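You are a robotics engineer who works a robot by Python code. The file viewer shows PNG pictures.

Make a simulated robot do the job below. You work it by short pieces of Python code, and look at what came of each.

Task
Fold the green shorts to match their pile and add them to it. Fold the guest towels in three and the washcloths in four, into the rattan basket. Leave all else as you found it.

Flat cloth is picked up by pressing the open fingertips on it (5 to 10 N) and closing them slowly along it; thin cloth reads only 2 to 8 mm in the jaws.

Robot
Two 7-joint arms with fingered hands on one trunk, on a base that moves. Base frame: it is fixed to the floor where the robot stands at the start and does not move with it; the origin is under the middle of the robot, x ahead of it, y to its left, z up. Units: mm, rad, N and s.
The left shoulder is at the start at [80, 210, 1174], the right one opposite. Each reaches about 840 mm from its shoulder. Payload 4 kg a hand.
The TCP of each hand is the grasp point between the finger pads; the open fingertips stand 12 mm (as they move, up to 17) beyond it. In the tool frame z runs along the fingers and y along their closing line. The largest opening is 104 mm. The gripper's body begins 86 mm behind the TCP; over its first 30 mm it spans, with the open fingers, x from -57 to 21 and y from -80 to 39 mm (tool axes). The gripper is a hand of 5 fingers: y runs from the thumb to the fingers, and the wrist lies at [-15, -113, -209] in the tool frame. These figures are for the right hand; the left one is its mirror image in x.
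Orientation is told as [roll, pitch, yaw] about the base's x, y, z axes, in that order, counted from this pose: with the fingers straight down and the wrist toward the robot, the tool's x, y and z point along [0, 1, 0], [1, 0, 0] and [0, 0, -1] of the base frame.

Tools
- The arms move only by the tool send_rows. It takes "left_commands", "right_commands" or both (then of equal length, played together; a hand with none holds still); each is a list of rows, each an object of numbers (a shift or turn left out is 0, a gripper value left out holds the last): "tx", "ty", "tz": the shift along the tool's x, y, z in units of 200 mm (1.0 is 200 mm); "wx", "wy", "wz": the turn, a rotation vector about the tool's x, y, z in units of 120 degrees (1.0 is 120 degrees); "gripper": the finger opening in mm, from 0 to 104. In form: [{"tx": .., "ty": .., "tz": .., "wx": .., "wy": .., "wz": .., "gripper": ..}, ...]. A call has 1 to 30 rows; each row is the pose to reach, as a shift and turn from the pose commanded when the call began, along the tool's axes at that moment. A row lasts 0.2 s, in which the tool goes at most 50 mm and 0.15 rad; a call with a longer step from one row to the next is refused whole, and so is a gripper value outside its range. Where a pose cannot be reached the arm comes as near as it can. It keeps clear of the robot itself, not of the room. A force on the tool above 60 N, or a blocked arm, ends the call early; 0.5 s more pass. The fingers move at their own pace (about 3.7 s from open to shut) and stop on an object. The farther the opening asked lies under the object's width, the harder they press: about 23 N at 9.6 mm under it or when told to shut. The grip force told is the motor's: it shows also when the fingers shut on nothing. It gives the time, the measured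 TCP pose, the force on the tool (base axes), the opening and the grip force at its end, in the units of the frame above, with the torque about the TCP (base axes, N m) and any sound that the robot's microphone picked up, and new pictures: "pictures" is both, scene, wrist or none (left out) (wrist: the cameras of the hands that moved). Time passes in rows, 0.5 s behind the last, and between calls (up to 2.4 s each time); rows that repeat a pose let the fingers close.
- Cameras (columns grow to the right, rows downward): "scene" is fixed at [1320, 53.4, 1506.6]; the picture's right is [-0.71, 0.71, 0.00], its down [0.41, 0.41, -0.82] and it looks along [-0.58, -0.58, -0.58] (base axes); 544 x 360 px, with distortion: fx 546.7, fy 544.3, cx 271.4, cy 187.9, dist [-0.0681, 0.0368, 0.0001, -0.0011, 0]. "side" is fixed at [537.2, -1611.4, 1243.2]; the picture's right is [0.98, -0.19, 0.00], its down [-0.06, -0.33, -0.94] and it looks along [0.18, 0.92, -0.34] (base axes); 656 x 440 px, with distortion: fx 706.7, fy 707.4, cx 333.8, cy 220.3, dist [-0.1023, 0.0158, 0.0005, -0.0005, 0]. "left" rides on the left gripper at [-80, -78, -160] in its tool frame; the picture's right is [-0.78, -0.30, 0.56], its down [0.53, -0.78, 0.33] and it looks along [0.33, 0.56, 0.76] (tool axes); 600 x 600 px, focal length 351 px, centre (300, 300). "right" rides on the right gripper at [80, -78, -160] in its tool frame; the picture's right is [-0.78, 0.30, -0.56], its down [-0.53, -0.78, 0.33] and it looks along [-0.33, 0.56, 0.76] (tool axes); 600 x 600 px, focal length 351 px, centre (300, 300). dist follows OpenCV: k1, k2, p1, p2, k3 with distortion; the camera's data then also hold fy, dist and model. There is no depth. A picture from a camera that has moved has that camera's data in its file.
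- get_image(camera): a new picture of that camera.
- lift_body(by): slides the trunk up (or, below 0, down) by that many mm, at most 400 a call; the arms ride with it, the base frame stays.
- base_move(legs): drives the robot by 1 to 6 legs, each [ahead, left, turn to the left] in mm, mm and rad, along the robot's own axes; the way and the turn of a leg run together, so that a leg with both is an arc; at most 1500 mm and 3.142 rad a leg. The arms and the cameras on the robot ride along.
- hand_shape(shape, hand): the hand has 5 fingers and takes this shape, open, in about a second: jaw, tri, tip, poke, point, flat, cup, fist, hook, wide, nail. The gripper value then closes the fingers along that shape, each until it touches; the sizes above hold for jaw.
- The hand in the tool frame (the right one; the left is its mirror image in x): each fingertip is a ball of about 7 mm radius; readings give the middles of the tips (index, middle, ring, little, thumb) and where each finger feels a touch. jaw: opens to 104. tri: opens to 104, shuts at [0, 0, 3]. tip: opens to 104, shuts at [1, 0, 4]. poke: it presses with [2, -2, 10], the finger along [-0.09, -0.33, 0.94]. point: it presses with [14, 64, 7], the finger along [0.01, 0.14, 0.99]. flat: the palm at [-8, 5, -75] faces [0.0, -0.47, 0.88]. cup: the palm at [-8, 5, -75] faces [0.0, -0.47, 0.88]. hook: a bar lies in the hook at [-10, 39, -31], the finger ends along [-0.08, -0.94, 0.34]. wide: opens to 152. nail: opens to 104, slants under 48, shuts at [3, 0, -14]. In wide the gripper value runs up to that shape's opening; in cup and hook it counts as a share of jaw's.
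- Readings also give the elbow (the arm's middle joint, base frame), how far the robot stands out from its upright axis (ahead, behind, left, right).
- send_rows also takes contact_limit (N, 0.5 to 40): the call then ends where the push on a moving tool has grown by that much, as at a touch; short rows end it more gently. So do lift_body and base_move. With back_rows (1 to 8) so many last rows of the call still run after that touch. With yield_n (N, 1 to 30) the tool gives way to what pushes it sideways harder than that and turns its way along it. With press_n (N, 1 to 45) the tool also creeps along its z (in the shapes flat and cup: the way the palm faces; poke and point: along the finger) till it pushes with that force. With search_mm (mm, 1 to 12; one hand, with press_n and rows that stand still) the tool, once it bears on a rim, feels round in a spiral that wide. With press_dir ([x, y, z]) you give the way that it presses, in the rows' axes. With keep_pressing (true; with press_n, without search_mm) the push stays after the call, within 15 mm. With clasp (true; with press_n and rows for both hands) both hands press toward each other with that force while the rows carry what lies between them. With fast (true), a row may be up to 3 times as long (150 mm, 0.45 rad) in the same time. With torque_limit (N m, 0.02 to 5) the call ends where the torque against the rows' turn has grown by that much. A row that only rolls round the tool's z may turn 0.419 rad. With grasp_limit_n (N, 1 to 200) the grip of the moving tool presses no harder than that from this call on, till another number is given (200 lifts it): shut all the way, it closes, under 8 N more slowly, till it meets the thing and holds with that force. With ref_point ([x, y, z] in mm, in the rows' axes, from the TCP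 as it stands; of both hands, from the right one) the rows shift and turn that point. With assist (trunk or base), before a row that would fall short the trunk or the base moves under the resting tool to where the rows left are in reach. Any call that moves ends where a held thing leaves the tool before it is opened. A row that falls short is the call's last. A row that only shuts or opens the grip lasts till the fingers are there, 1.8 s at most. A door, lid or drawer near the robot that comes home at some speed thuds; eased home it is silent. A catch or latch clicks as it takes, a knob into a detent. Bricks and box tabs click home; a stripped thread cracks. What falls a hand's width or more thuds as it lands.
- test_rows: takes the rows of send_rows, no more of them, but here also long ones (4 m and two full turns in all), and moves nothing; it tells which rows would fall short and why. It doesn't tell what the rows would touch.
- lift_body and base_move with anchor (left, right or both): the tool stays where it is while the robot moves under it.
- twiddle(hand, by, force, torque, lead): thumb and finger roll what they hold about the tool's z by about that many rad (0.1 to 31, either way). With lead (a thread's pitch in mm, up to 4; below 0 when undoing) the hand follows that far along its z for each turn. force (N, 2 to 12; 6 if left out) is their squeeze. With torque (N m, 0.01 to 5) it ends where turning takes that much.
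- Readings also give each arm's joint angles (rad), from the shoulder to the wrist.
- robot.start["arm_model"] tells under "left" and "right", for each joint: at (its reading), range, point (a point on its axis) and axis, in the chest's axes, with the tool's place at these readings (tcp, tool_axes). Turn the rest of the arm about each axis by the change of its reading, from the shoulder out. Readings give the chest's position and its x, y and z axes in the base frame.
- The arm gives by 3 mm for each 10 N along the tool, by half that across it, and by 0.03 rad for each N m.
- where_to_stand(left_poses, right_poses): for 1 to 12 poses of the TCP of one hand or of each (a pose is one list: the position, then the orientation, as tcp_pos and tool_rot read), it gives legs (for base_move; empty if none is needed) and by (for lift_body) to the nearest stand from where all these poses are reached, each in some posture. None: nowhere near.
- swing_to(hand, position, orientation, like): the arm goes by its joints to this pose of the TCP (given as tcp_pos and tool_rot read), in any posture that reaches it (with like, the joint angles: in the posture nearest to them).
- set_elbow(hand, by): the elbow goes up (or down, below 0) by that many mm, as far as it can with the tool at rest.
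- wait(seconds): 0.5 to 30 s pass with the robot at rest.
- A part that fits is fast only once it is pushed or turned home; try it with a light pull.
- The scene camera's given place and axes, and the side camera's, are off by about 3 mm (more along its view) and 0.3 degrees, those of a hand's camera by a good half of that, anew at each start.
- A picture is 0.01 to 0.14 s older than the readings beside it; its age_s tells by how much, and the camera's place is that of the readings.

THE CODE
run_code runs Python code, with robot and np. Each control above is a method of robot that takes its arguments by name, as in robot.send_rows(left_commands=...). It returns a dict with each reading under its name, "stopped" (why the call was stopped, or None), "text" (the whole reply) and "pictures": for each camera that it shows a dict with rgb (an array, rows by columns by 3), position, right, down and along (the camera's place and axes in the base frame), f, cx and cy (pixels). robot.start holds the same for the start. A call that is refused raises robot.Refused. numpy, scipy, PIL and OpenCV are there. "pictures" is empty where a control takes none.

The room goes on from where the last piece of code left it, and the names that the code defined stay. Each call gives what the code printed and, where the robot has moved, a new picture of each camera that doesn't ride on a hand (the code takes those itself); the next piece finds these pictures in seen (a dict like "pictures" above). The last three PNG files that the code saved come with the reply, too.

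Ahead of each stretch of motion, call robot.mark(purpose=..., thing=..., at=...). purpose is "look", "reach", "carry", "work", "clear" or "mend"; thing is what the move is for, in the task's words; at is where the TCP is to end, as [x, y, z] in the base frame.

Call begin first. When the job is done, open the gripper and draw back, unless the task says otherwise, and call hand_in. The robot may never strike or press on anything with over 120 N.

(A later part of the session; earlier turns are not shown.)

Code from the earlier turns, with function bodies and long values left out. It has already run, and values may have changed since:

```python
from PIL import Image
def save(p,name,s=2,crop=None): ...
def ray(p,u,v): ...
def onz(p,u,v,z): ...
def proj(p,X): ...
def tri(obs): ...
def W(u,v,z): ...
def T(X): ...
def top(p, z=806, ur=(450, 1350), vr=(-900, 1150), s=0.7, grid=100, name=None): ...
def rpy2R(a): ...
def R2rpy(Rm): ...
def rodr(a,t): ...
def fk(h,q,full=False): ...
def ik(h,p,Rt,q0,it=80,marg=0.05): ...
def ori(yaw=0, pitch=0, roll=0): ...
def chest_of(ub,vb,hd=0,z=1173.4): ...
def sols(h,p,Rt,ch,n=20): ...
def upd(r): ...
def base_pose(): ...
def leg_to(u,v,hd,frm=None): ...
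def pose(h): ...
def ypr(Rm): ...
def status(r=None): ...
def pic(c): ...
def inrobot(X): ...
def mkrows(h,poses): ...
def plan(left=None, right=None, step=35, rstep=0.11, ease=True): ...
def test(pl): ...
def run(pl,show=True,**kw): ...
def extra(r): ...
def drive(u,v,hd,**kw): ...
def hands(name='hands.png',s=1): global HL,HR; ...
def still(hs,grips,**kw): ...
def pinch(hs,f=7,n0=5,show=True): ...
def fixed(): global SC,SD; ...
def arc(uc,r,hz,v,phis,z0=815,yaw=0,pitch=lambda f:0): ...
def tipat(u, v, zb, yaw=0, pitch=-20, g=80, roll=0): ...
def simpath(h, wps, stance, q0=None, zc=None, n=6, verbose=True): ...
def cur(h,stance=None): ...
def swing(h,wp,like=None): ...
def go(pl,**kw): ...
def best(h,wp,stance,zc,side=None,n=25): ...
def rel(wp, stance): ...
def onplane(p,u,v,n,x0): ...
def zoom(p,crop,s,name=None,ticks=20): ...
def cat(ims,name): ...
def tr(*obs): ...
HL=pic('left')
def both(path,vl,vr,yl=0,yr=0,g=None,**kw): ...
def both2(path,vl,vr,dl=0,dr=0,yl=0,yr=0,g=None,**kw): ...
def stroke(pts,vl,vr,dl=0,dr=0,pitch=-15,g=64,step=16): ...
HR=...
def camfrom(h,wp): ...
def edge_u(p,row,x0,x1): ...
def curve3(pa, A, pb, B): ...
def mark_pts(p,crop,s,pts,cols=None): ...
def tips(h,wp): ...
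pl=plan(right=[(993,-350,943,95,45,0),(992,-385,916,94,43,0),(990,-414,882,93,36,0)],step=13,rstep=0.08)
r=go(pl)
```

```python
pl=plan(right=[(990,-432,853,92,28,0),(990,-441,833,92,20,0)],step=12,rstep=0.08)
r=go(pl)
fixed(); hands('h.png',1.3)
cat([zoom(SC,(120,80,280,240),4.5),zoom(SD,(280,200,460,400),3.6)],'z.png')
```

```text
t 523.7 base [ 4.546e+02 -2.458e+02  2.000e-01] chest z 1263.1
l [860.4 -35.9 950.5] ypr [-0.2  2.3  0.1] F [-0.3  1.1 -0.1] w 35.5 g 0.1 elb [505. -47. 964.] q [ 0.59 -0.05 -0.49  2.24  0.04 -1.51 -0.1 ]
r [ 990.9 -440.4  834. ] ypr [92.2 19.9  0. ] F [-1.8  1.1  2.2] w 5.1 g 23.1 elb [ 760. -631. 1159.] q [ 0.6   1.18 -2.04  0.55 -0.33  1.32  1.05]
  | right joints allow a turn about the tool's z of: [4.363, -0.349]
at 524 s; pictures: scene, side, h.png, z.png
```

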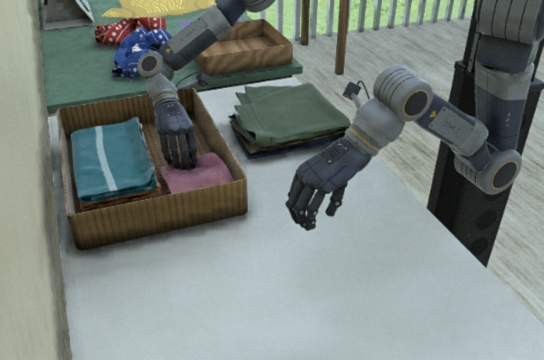

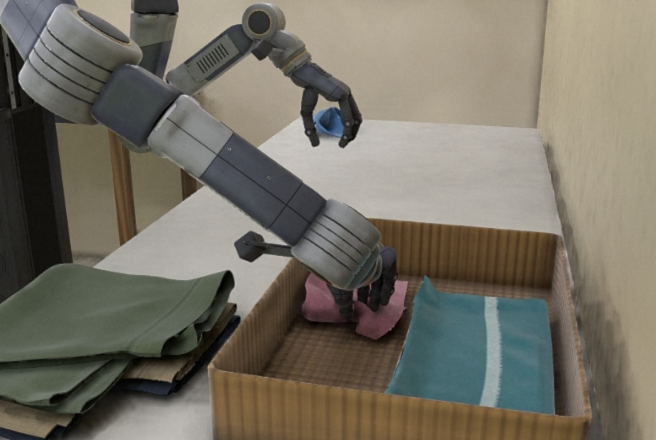

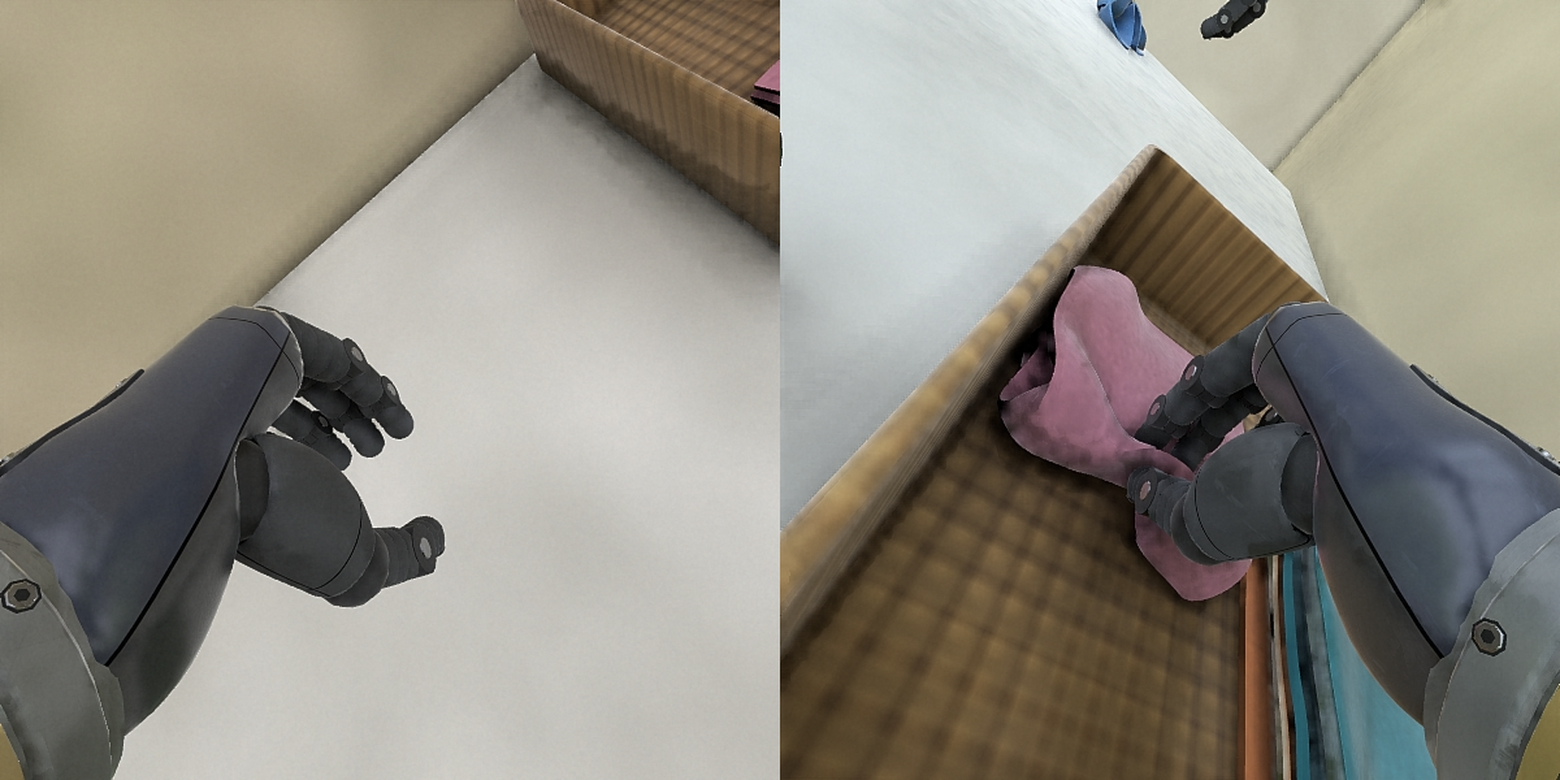

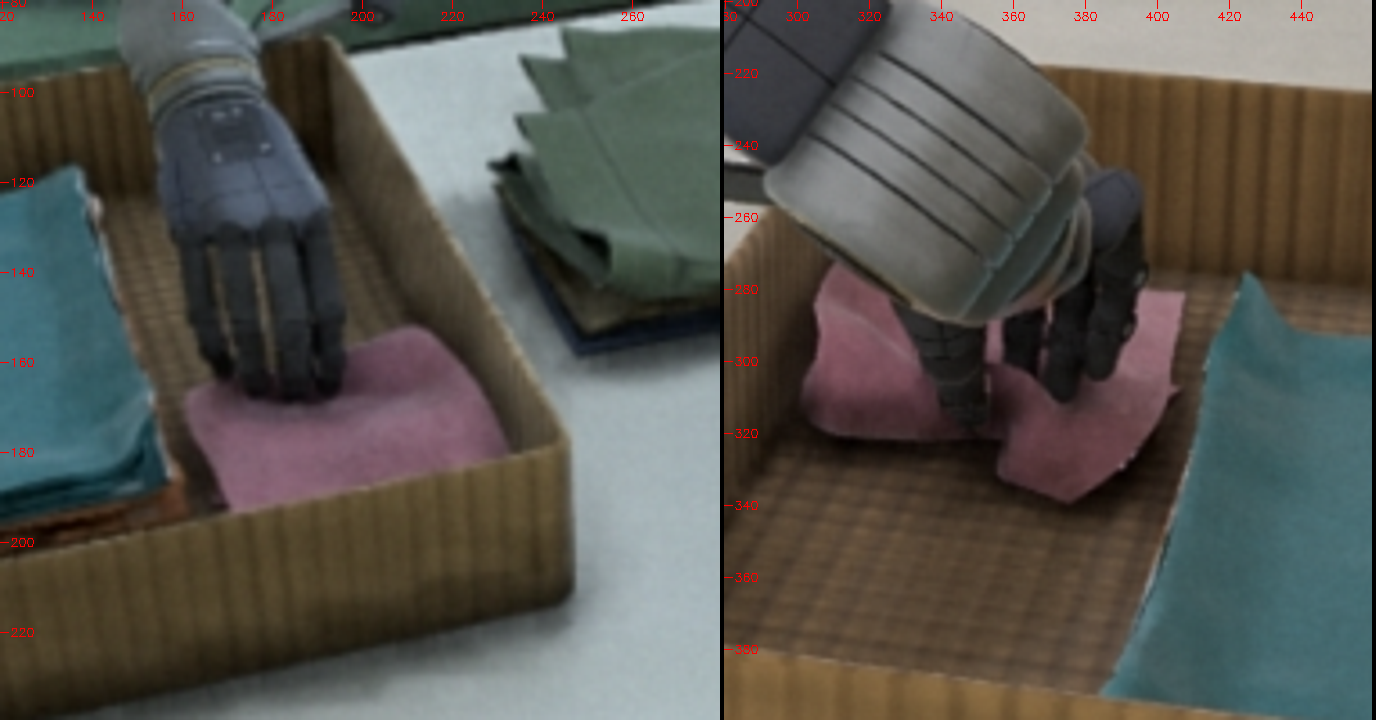

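```python
cat([zoom(HR,(150,190,390,480),3.2),zoom(HL,(540,20,600,110),8)],'z.png')
print('far bulge',tr((HR,318,461),(SD,376,338)),'near bulge',tr((HR,190,347),(SD,312,321)))
print('top hem far',tr((HL,579,66),(SD,407,281)))
print('top near',tr((HR,228,206),(SC,232,181)))
```

```text
far bulge ([1030.0, -470.0, 812.0], [0.9, 0.9]) near bulge ([940.0, -446.0, 812.0], [0.1, 0.1])
top hem far ([1044.0, -311.0, 819.0], [1.1, 1.1])
top near ([917.0, -342.0, 835.0], [2.4, 2.4])
at 524 s; pictures: z.png
```

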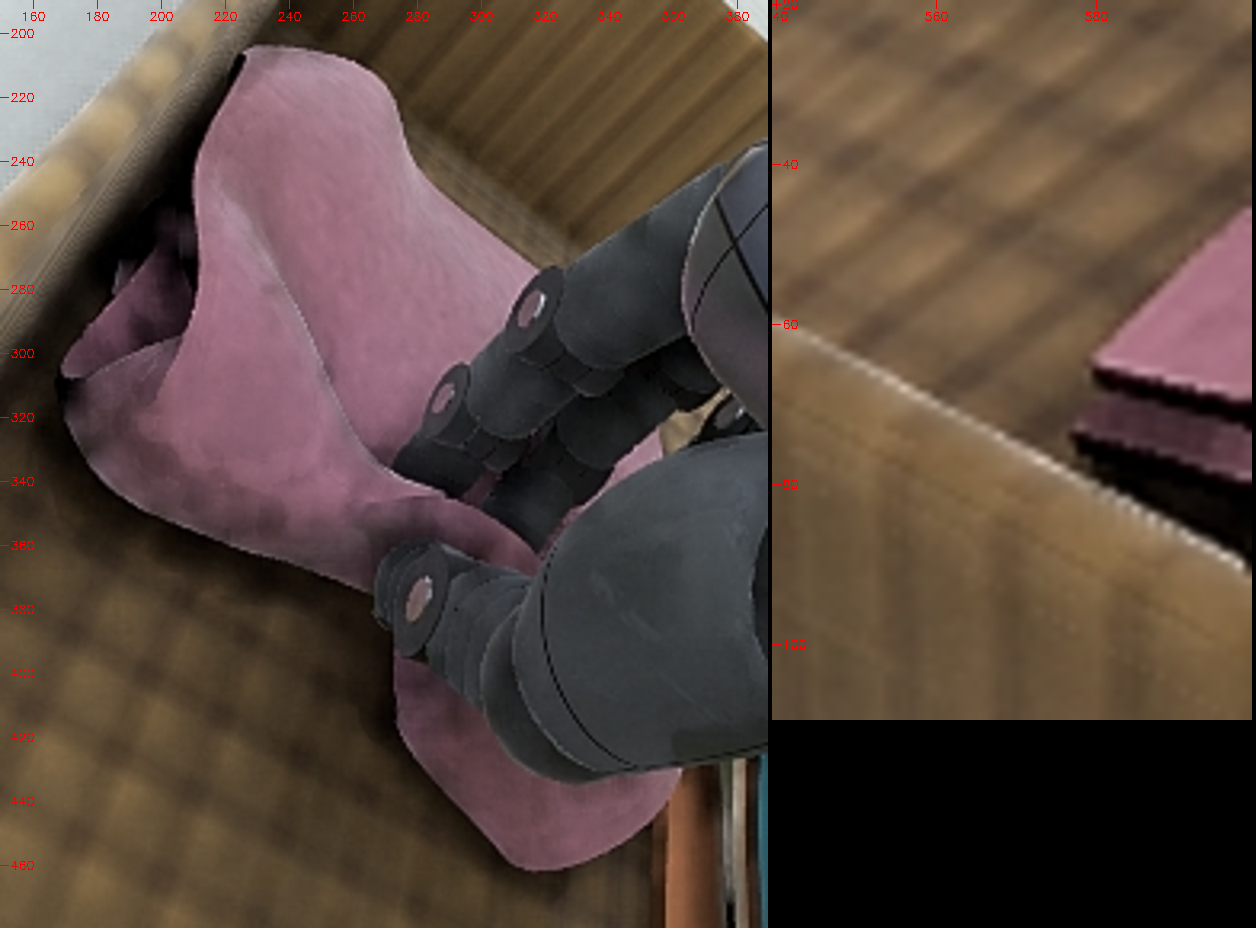

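```python
robot.mark(purpose='carry',thing='pink washcloth',at=[float(x) for x in W(988,-612,832)])
pl=plan(right=[(989,-458,848,92,10,0)],step=12,rstep=0.08)
r=go(pl)
drive(454.6,-392,0.2)
fixed(); hands('h.png',1.3)
cat([zoom(SC,(120,80,280,240),4.5),zoom(SD,(240,200,460,420),3.3)],'z.png')
```

```text
t 524.9 base [ 4.546e+02 -2.458e+02  2.000e-01] chest z 1263.6
l [860.6 -36.  950.2] ypr [-0.2  2.4  0.1] F [-0.6  0.8 -0.2] w 35.5 g 0.0 elb [505. -49. 965.] q [ 0.59 -0.05 -0.49  2.24  0.04 -1.5  -0.1 ]
r [ 988.5 -458.6  846.7] ypr [92.2 10.1 -0.1] F [-0.6  0.7  0.3] w 3.1 g 23.4 elb [ 760. -650. 1201.] q [ 0.66  1.32 -2.15  0.76 -0.38  1.15  1.16]
  | right joints allow a turn about the tool's z of: [4.538, -0.873]
t 526.8 base [ 456.3 -395.8    0. ] chest z 1263.6
l [ 860.1 -183.8  950.4] ypr [-0.1  2.3  0.2] F [-0.7  1.1 -0.9] w 35.5 g 0.0 elb [ 504. -195.  965.] q [ 0.59 -0.05 -0.49  2.24  0.04 -1.5  -0.1 ]
r [ 989.1 -605.9  846.8] ypr [92.3 10.3 -0.1] F [-0.3  1.6  0.4] w 3.1 g 22.7 elb [ 761. -796. 1201.] q [ 0.66  1.32 -2.15  0.76 -0.38  1.15  1.16]
at 527 s; pictures: scene, side, h.png, z.png
```

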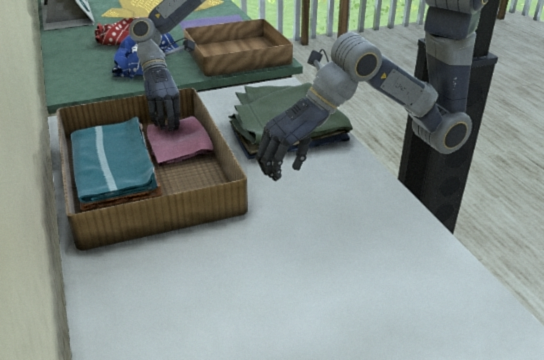

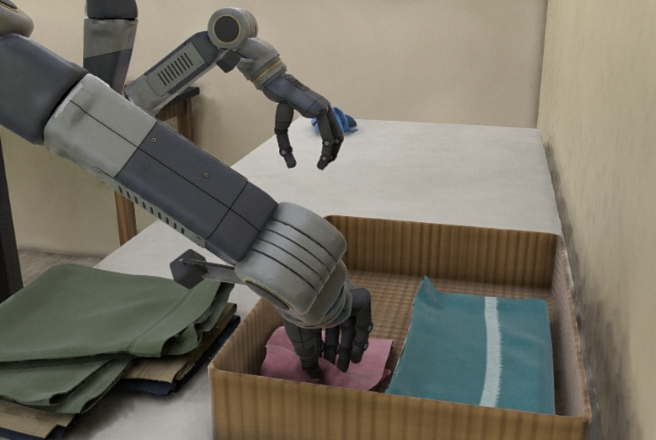

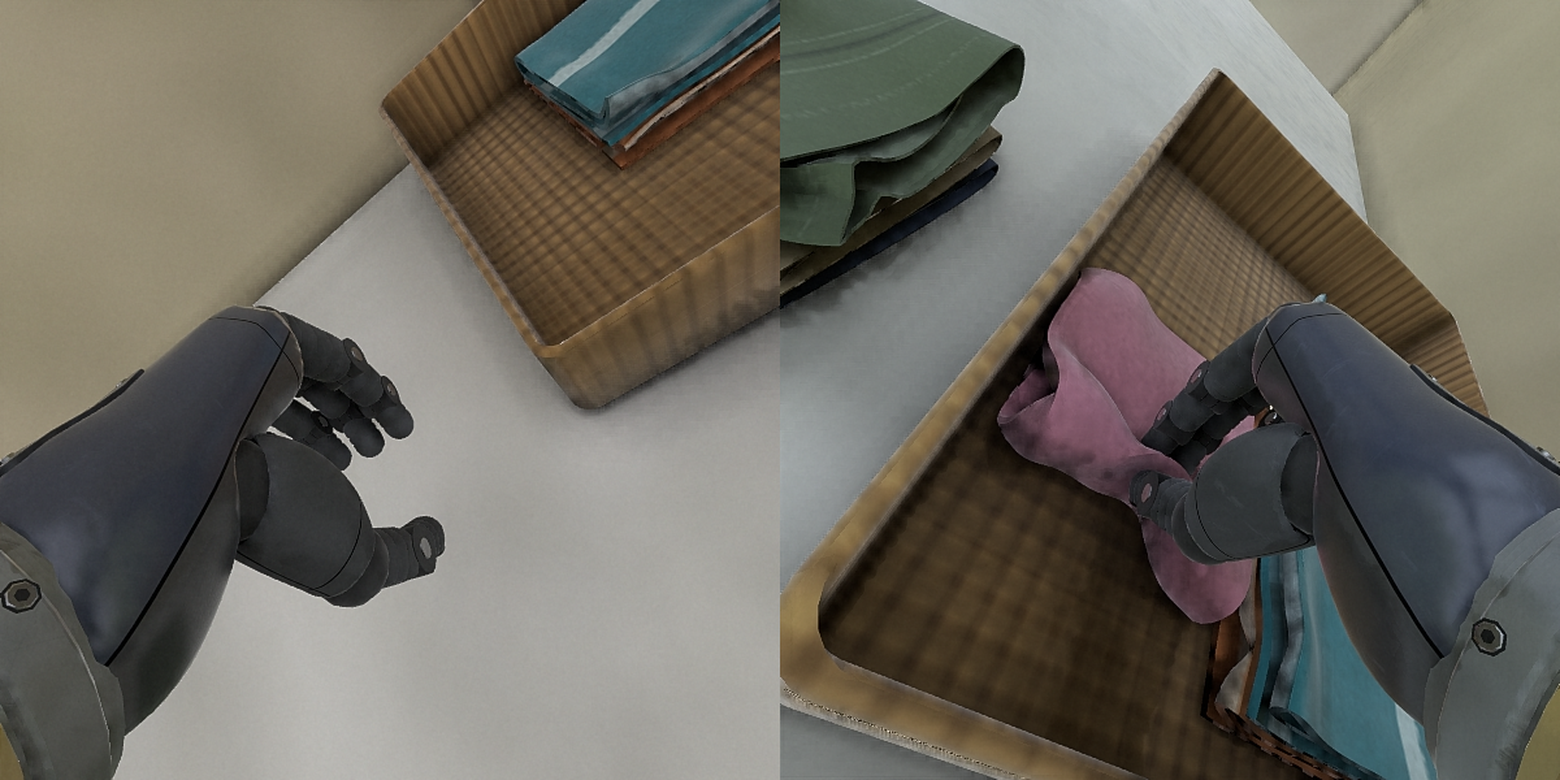

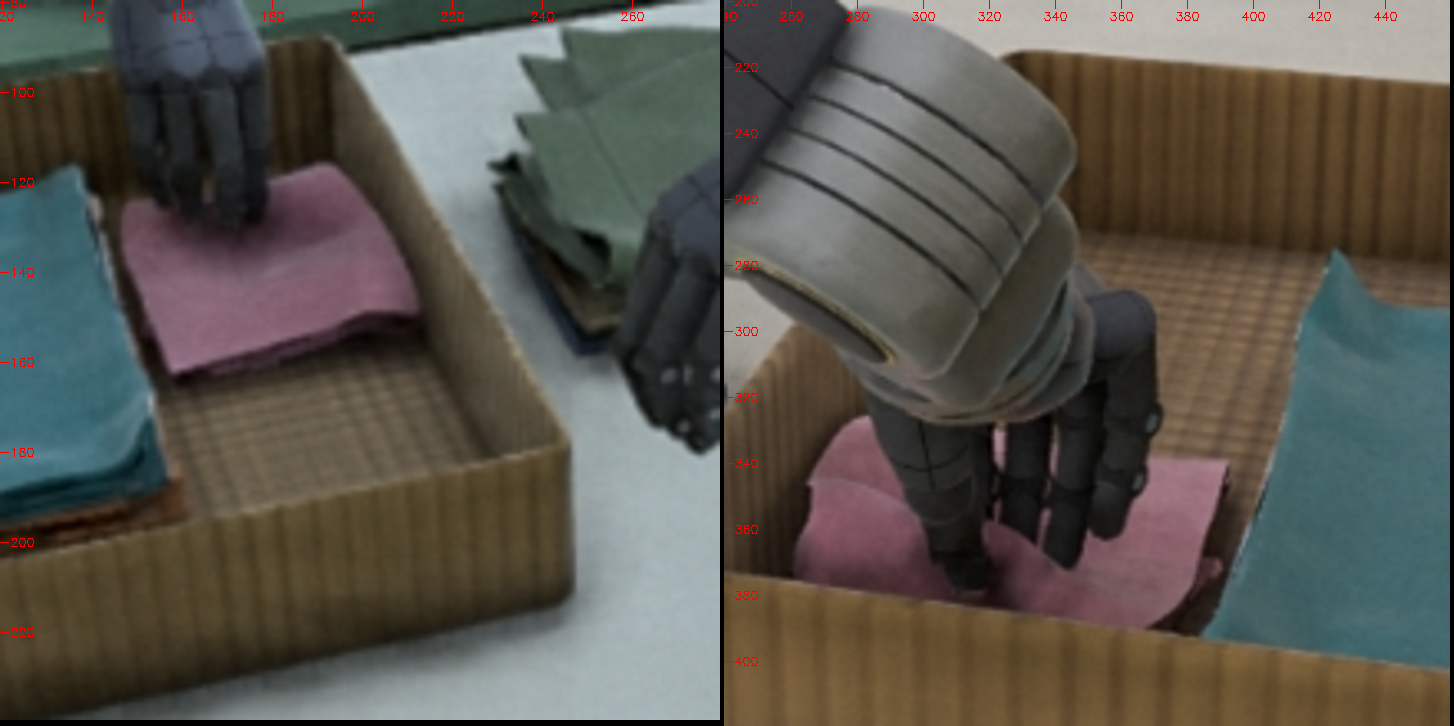

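```python
pl=plan(right=[(989,-612,834,92,12,0)],step=8)
r=go(pl,show=False)
robot.mark(purpose='clear',thing='pink washcloth',at=[float(x) for x in W(985,-590,960)])
r=still(['right'],[12,18,24])
pl=plan(right=[(989,-616,846,92,12,0,28),(989,-618,875,91,9,0,32),(992,-605,950,88,2,0,36)],step=20)
r=go(pl)
fixed(); hands('h.png',1.3)
cat([zoom(SC,(130,100,240,190),6.5),zoom(SD,(240,290,420,410),4.6)],'z.png')
```

```text
t 531.6 base [ 456.3 -395.8    0. ] chest z 1263.6
l [ 860.1 -182.3  950.2] ypr [-0.1  2.3  0.1] F [-0.3  1.6 -0.7] w 35.5 g 0.0 elb [ 504. -195.  965.] q [ 0.59 -0.05 -0.49  2.24  0.04 -1.5  -0.1 ]
r [ 992.1 -604.8  949.7] ypr [88.1  2.   0.1] F [0.8 0.6 1. ] w 35.5 g 0.1 elb [ 751. -813. 1300.] q [ 0.72  1.66 -2.16  1.1  -0.42  1.02  1.47]
  | right joints allow a turn about the tool's z of: [0.349, -3.84]
at 532 s; pictures: scene, side, h.png, z.png
```

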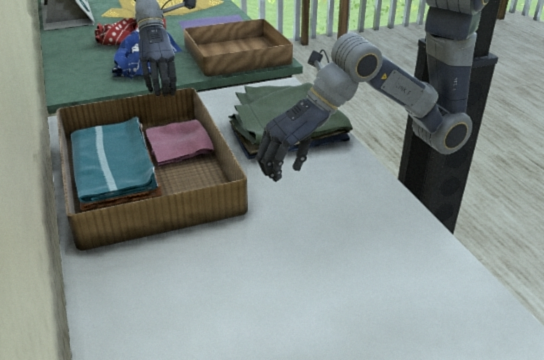

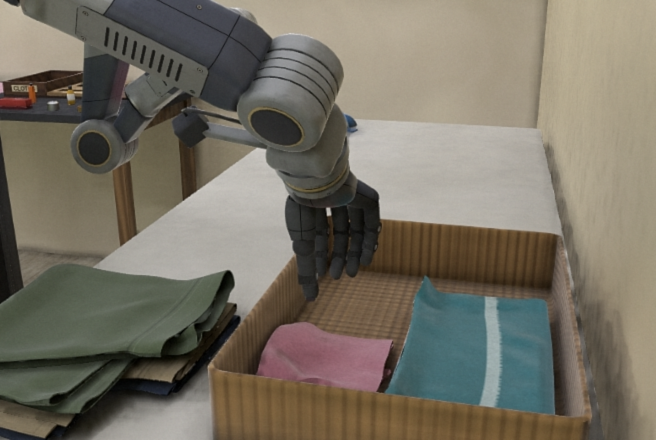

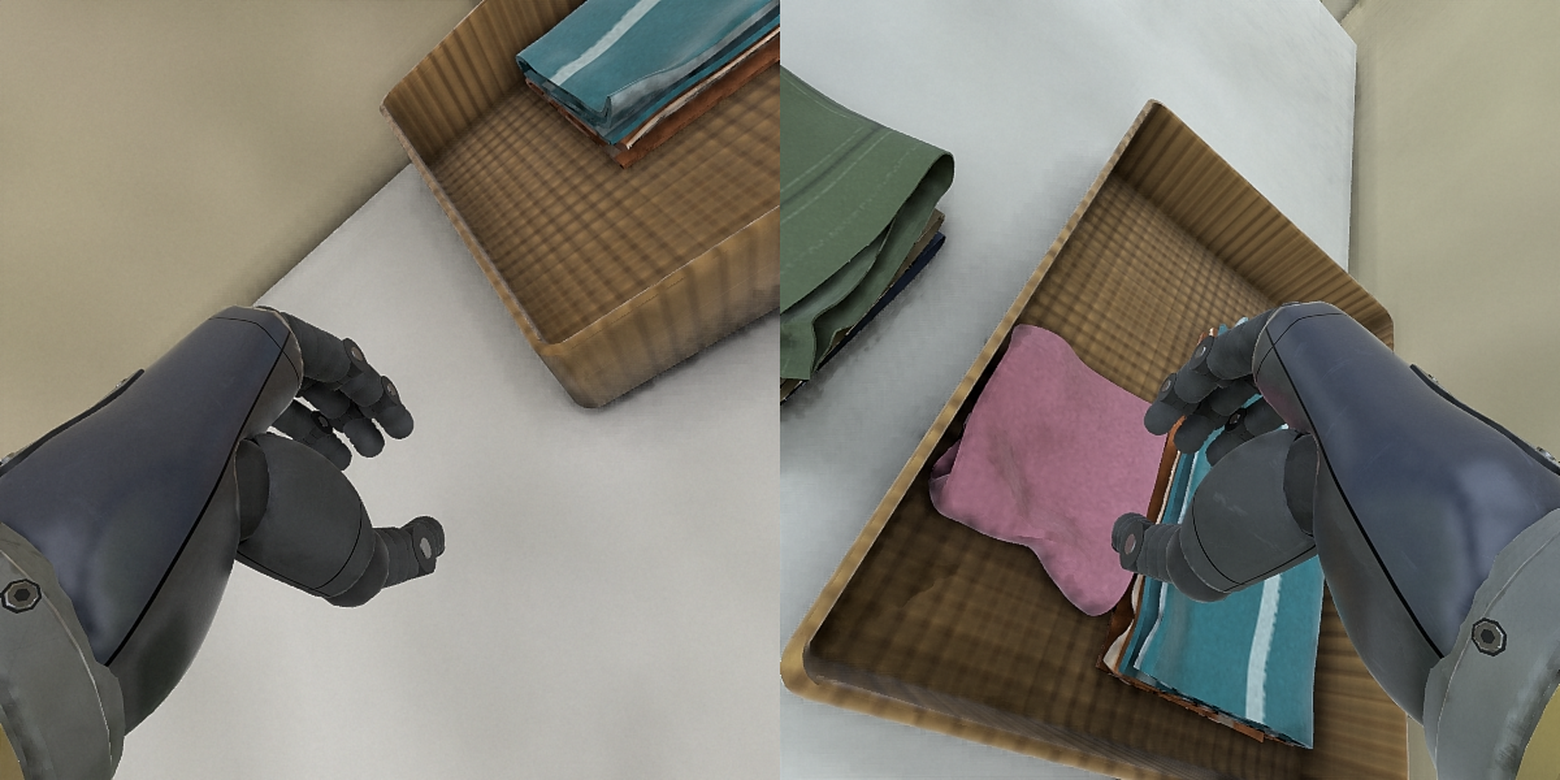

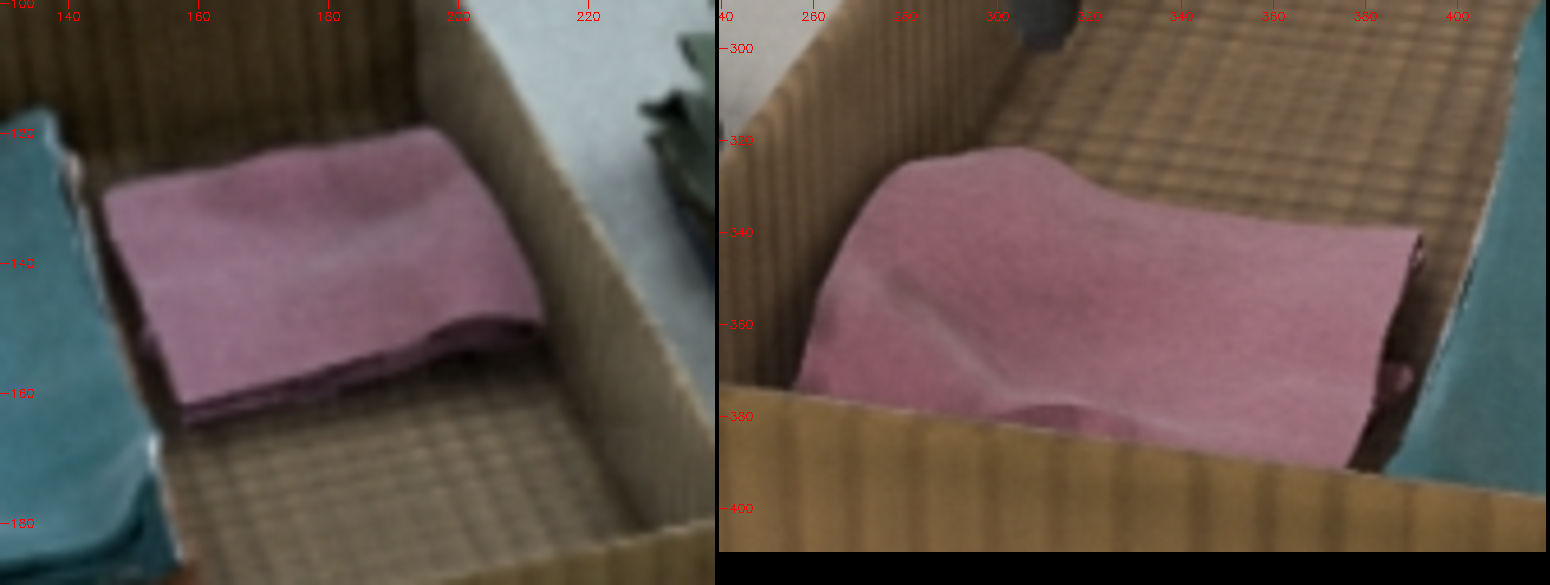

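```python
eSD=[(279,325),(292,322),(305,321),(315,326),(326,332),(345,336),(368,338),(391,340)]
eSC=[(213,150),(207,148.5),(201,149),(195,151),(188,154),(178,156.5),(168,159),(157,162)]
curve3(SD,eSD,SC,eSC)
print('tip far',tr((SD,389,371),(SC,151,151)))
cat([zoom(HR,(100,235,310,490),3.6),zoom(SC,(140,110,225,175),9)],'z.png')
im=top(HR,822,(900,1080),(-680,-440),3.6,20); Image.fromarray(im).save('z2.png')
```

```text
(279, 325) (213, 150) [916.0, -498.0, 827.0] [4.4, 4.4]
(292, 322) (211, 149) [927.0, -491.0, 832.0] [0.0, 0.0]
(305, 321) (203, 149) [944.0, -493.0, 836.0] [0.0, 0.0]
(315, 326) (197, 150) [958.0, -497.0, 833.0] [0.0, 0.0]
(326, 332) (191, 153) [973.0, -499.0, 828.0] [0.1, 0.1]
(345, 336) (182, 156) [996.0, -498.0, 825.0] [0.0, 0.0]
(368, 338) (170, 158) [1024.0, -496.0, 824.0] [0.1, 0.1]
(391, 340) (159, 162) [1052.0, -493.0, 824.0] [0.0, 0.0]
tip far ([1060.0, -555.0, 819.0], [0.2, 0.2])
at 532 s; pictures: z.png, z2.png
```

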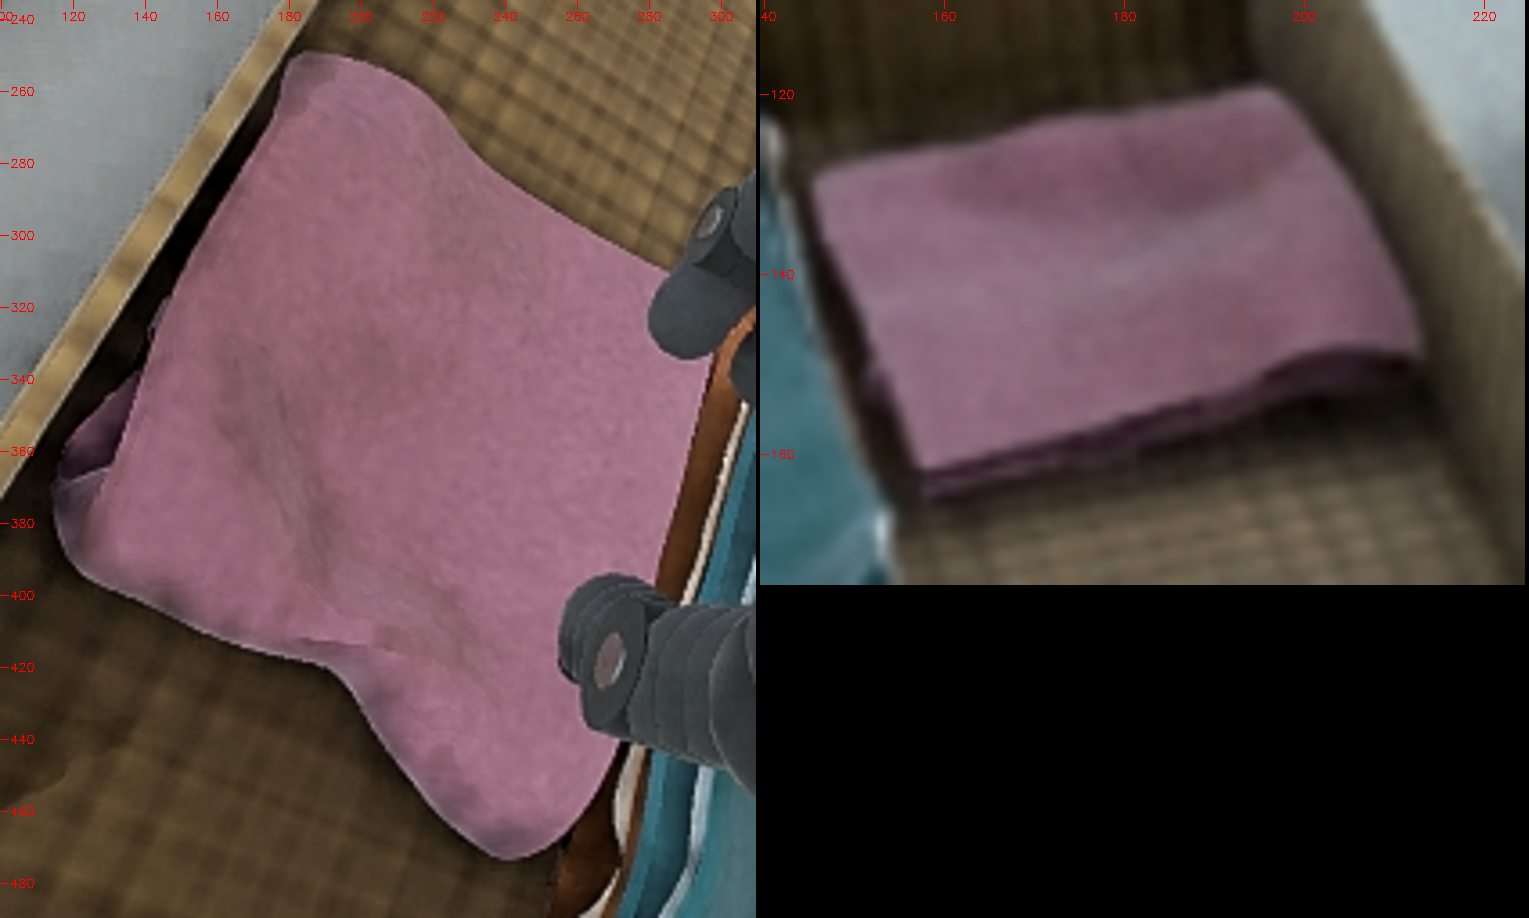

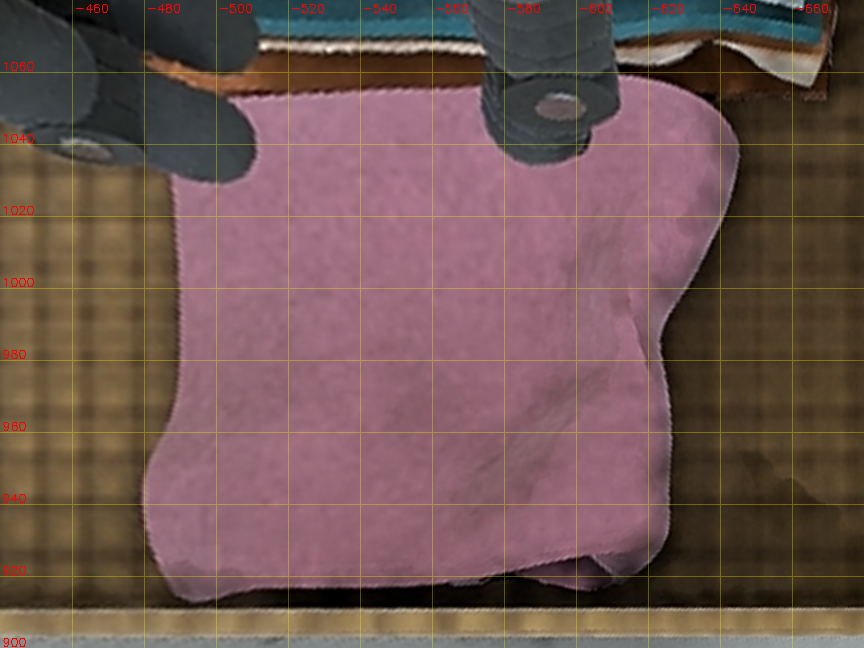

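```python
robot.mark(purpose='mend',thing='pink washcloth',at=[float(x) for x in W(988,-528,826)])
pl=plan(right=[(989,-548,890,90,2,0,42),(988,-530,850,90,2,0,42),(988,-528,832,90,2,0,42)],step=22)
r=go(pl)
if r is not None:
    pinch(['right'],f=8,n0=4)
    fixed(); hands('h.png',1.3)
    cat([zoom(SC,(130,100,240,190),6.5),zoom(SD,(240,290,420,410),4.6)],'z.png')
```

```text
t 533.8 base [ 456.3 -395.8    0. ] chest z 1263.7
l [ 859.9 -182.1  950.3] ypr [-0.1  2.4  0.1] F [-0.3  1.6 -0.7] w 35.5 g 0.0 elb [ 504. -195.  965.] q [ 0.59 -0.05 -0.49  2.24  0.04 -1.5  -0.1 ]
r [ 988.7 -528.3  832.8] ypr [89.9  2.   0. ] F [-1.2  0.9  2.6] w 40.6 g 0.1 elb [ 789. -765. 1218.] q [ 0.52  1.38 -2.2   0.94 -0.47  0.85  1.42]
  | right joints allow a turn about the tool's z of: [0.873, -1.047]
pressed [([988.3, -527.8, 829.4], 6.5)] None
t 537.8 base [ 456.3 -395.8    0. ] chest z 1263.6
l [ 859.7 -182.   950.2] ypr [-0.1  2.4  0.1] F [-0.3  1.6 -0.5] w 35.5 g 0.1 elb [ 504. -195.  965.] q [ 0.59 -0.05 -0.49  2.24  0.04 -1.5  -0.1 ]
r [ 988.9 -527.7  828.1] ypr [90.   2.1 -0.1] F [-1.5  0.6  7.9] w 13.3 g 22.6 elb [ 789. -763. 1213.] q [ 0.51  1.36 -2.2   0.92 -0.47  0.85  1.41]
  | left_mean force: [0.38, 1.56, -0.64]
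  | right_mean force: [-0.72, 1.35, 7.51]
  | right joints allow a turn about the tool's z of: [0.873, -1.047]
at 538 s; pictures: scene, side, h.png, z.png
```

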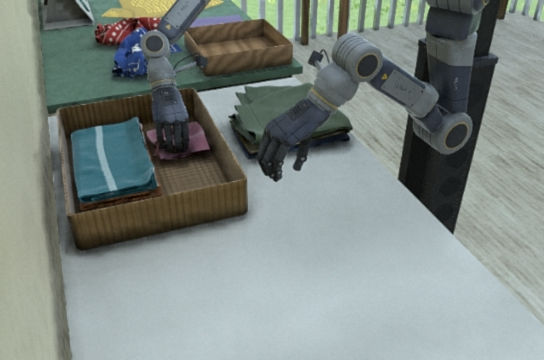

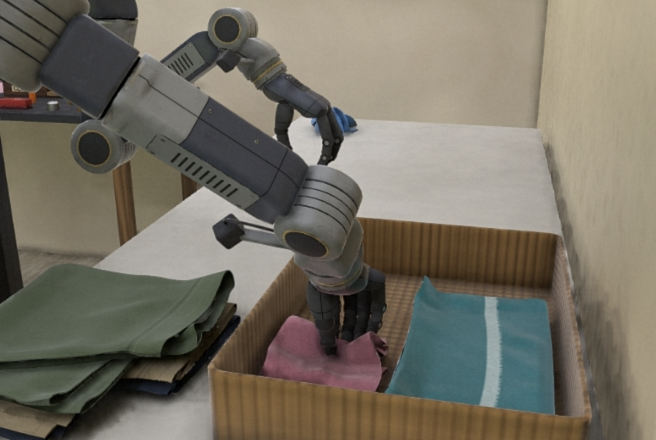

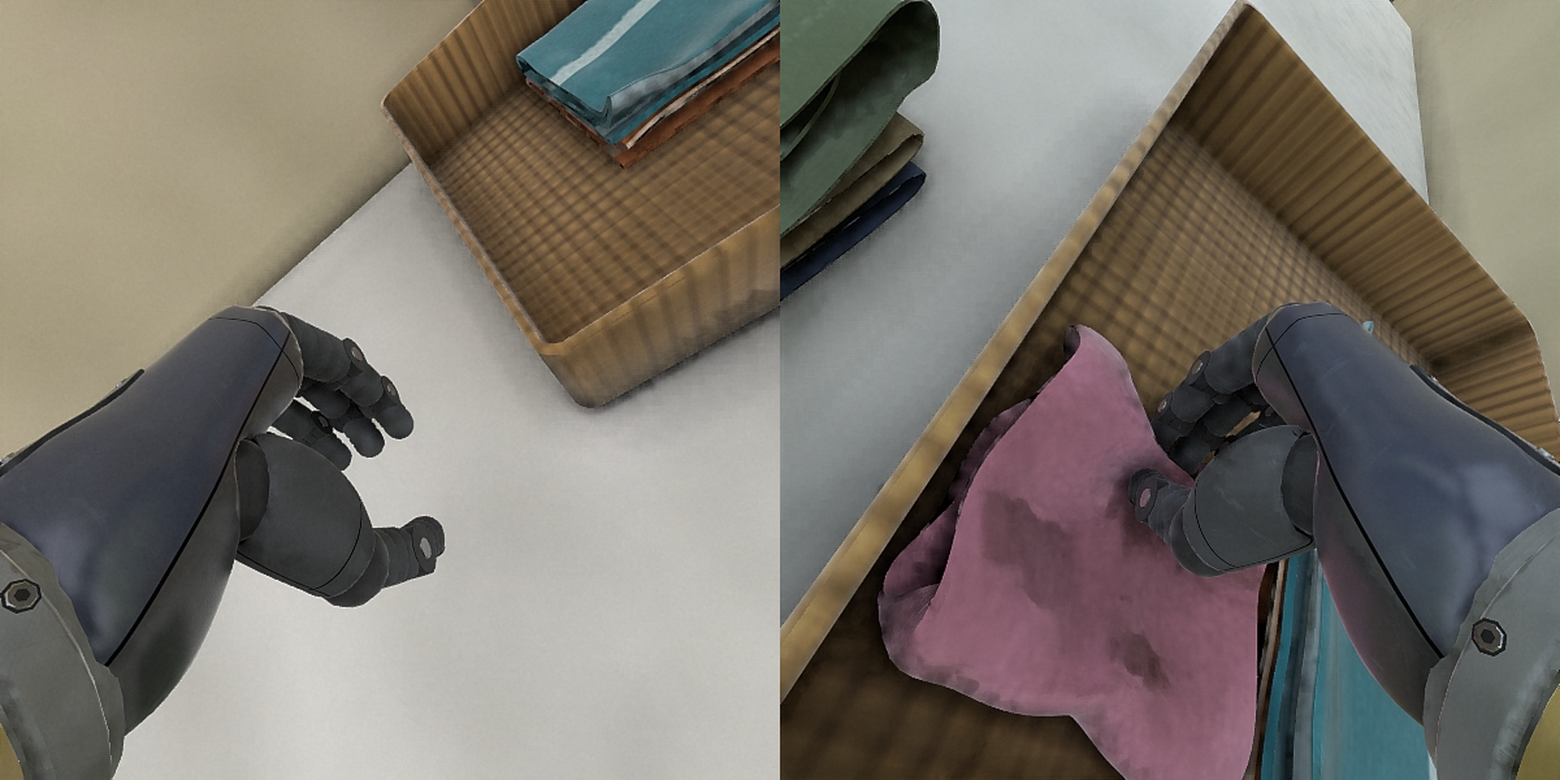

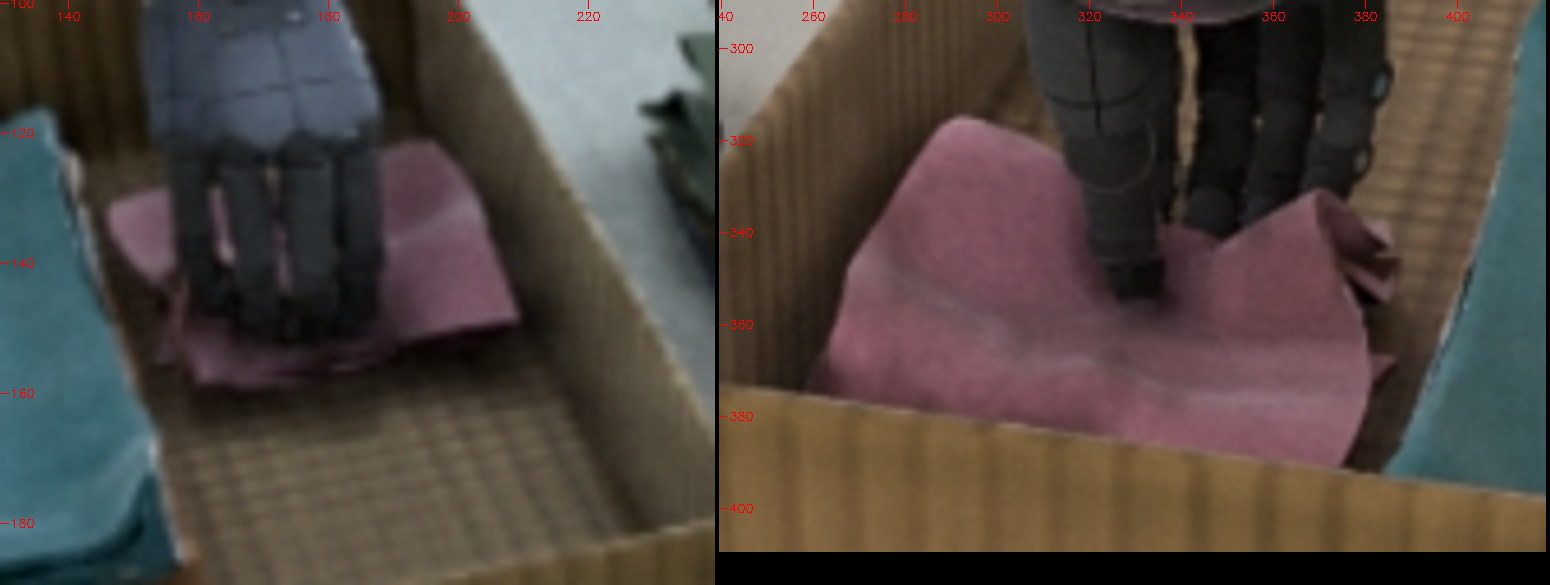

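```python
pl=plan(right=[(988,-535,865,90,2,0),(988,-560,915,90,2,0)],step=14)
r=go(pl)
fixed(); hands('h.png',1.3)
cat([zoom(SC,(130,80,240,190),6.5),zoom(SD,(240,250,420,410),4.4)],'z.png')
```

```text
t 540.1 base [ 456.3 -395.8    0. ] chest z 1263.6
l [ 860.2 -182.3  950.2] ypr [-0.1  2.3  0.1] F [ 0.2  1.7 -0.7] w 35.5 g 0.0 elb [ 504. -195.  965.] q [ 0.59 -0.05 -0.49  2.24  0.04 -1.5  -0.1 ]
r [ 987.8 -560.3  912.2] ypr [89.9  1.6  0.1] F [-0.8  0.6 -1.2] w 4.3 g 23.1 elb [ 771. -794. 1277.] q [ 0.63  1.58 -2.18  1.1  -0.46  0.92  1.5 ]
  | right joints allow a turn about the tool's z of: [1.047, -5.76]
at 540 s; pictures: scene, side, h.png, z.png
```

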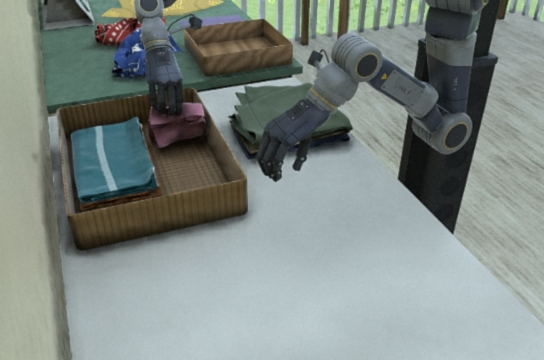

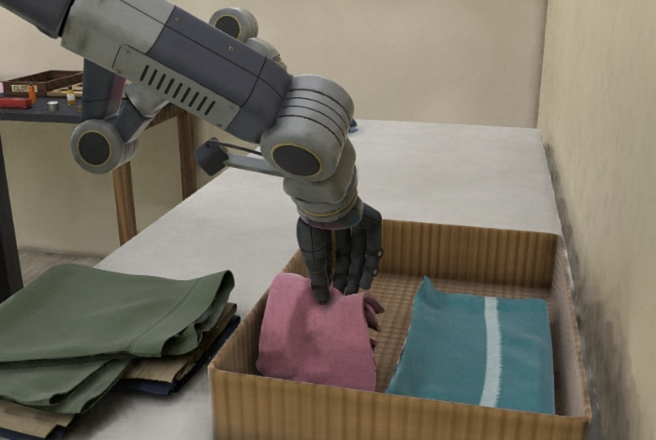

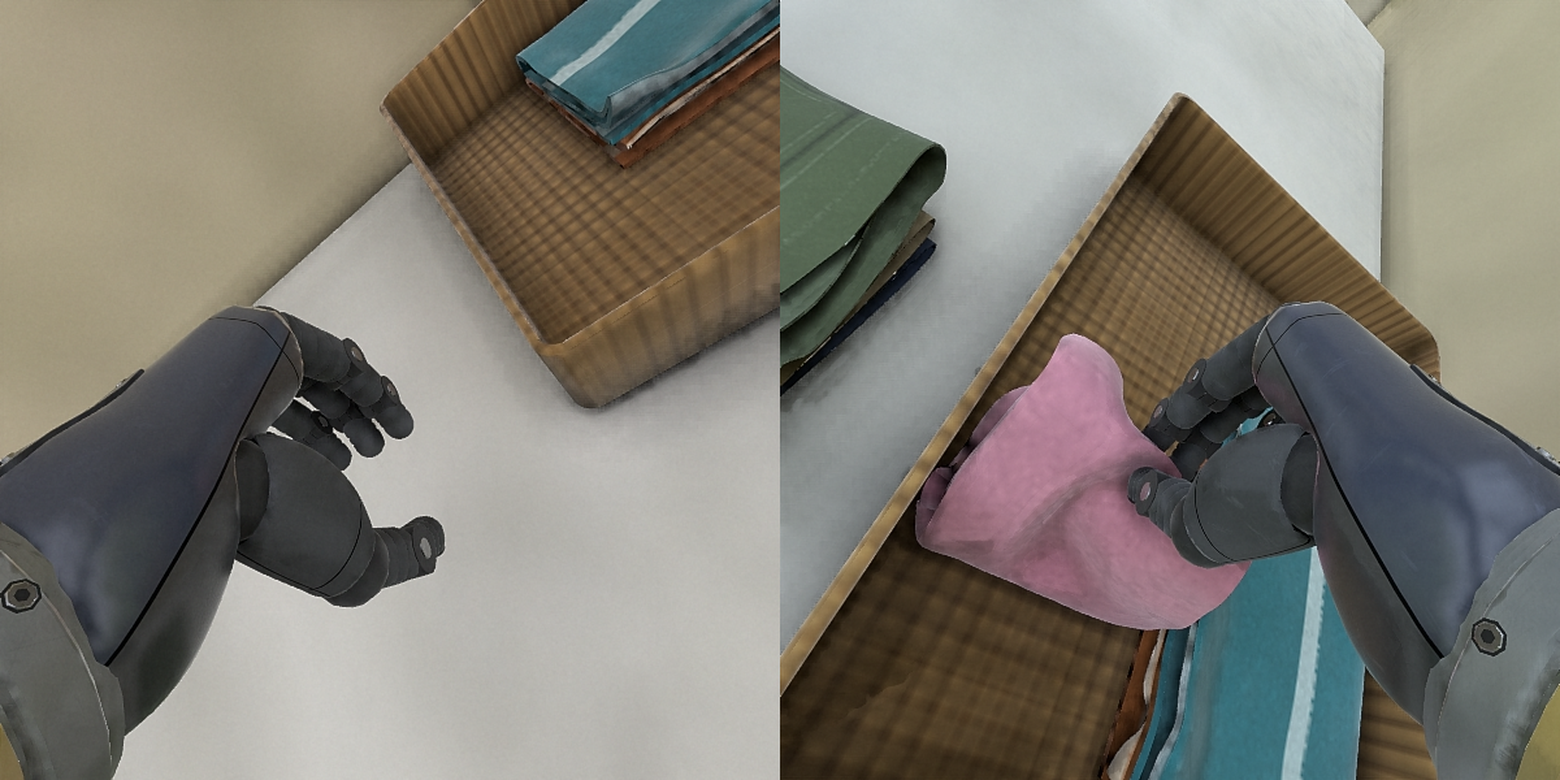

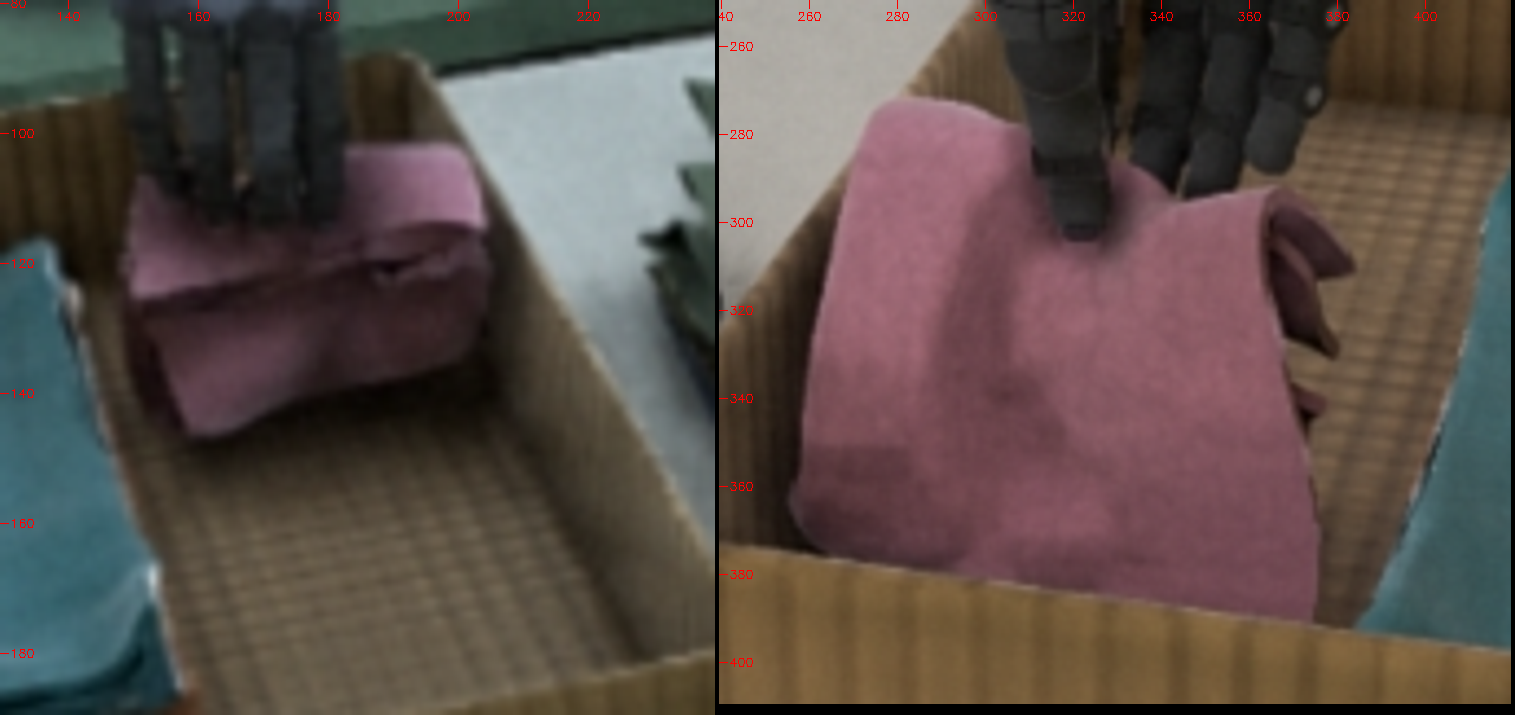

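```python
pl=plan(right=[(988,-580,955,90,2,0),(988,-590,995,90,2,0)],step=16)
r=go(pl)
fixed(); hands('h.png',1.3)
cat([zoom(SC,(130,50,240,170),6.5),zoom(SD,(230,190,420,410),3.6)],'z.png')
```

```text
t 542.6 base [ 456.3 -395.8    0. ] chest z 1263.6
l [ 860.2 -182.3  950.2] ypr [-0.1  2.3  0.1] F [ 0.2  1.6 -0.7] w 35.5 g 0.0 elb [ 504. -195.  965.] q [ 0.59 -0.05 -0.49  2.24  0.04 -1.5  -0.1 ]
r [ 988.  -590.   995.5] ypr [90.   2.1  0. ] F [-1.8 -0.9 -1.2] w 3.5 g 23.4 elb [ 746. -812. 1327.] q [ 0.73  1.75 -2.11  1.17 -0.41  1.06  1.54]
  | right joints allow a turn about the tool's z of: [0.0, -3.491]
at 543 s; pictures: scene, side, h.png, z.png
```

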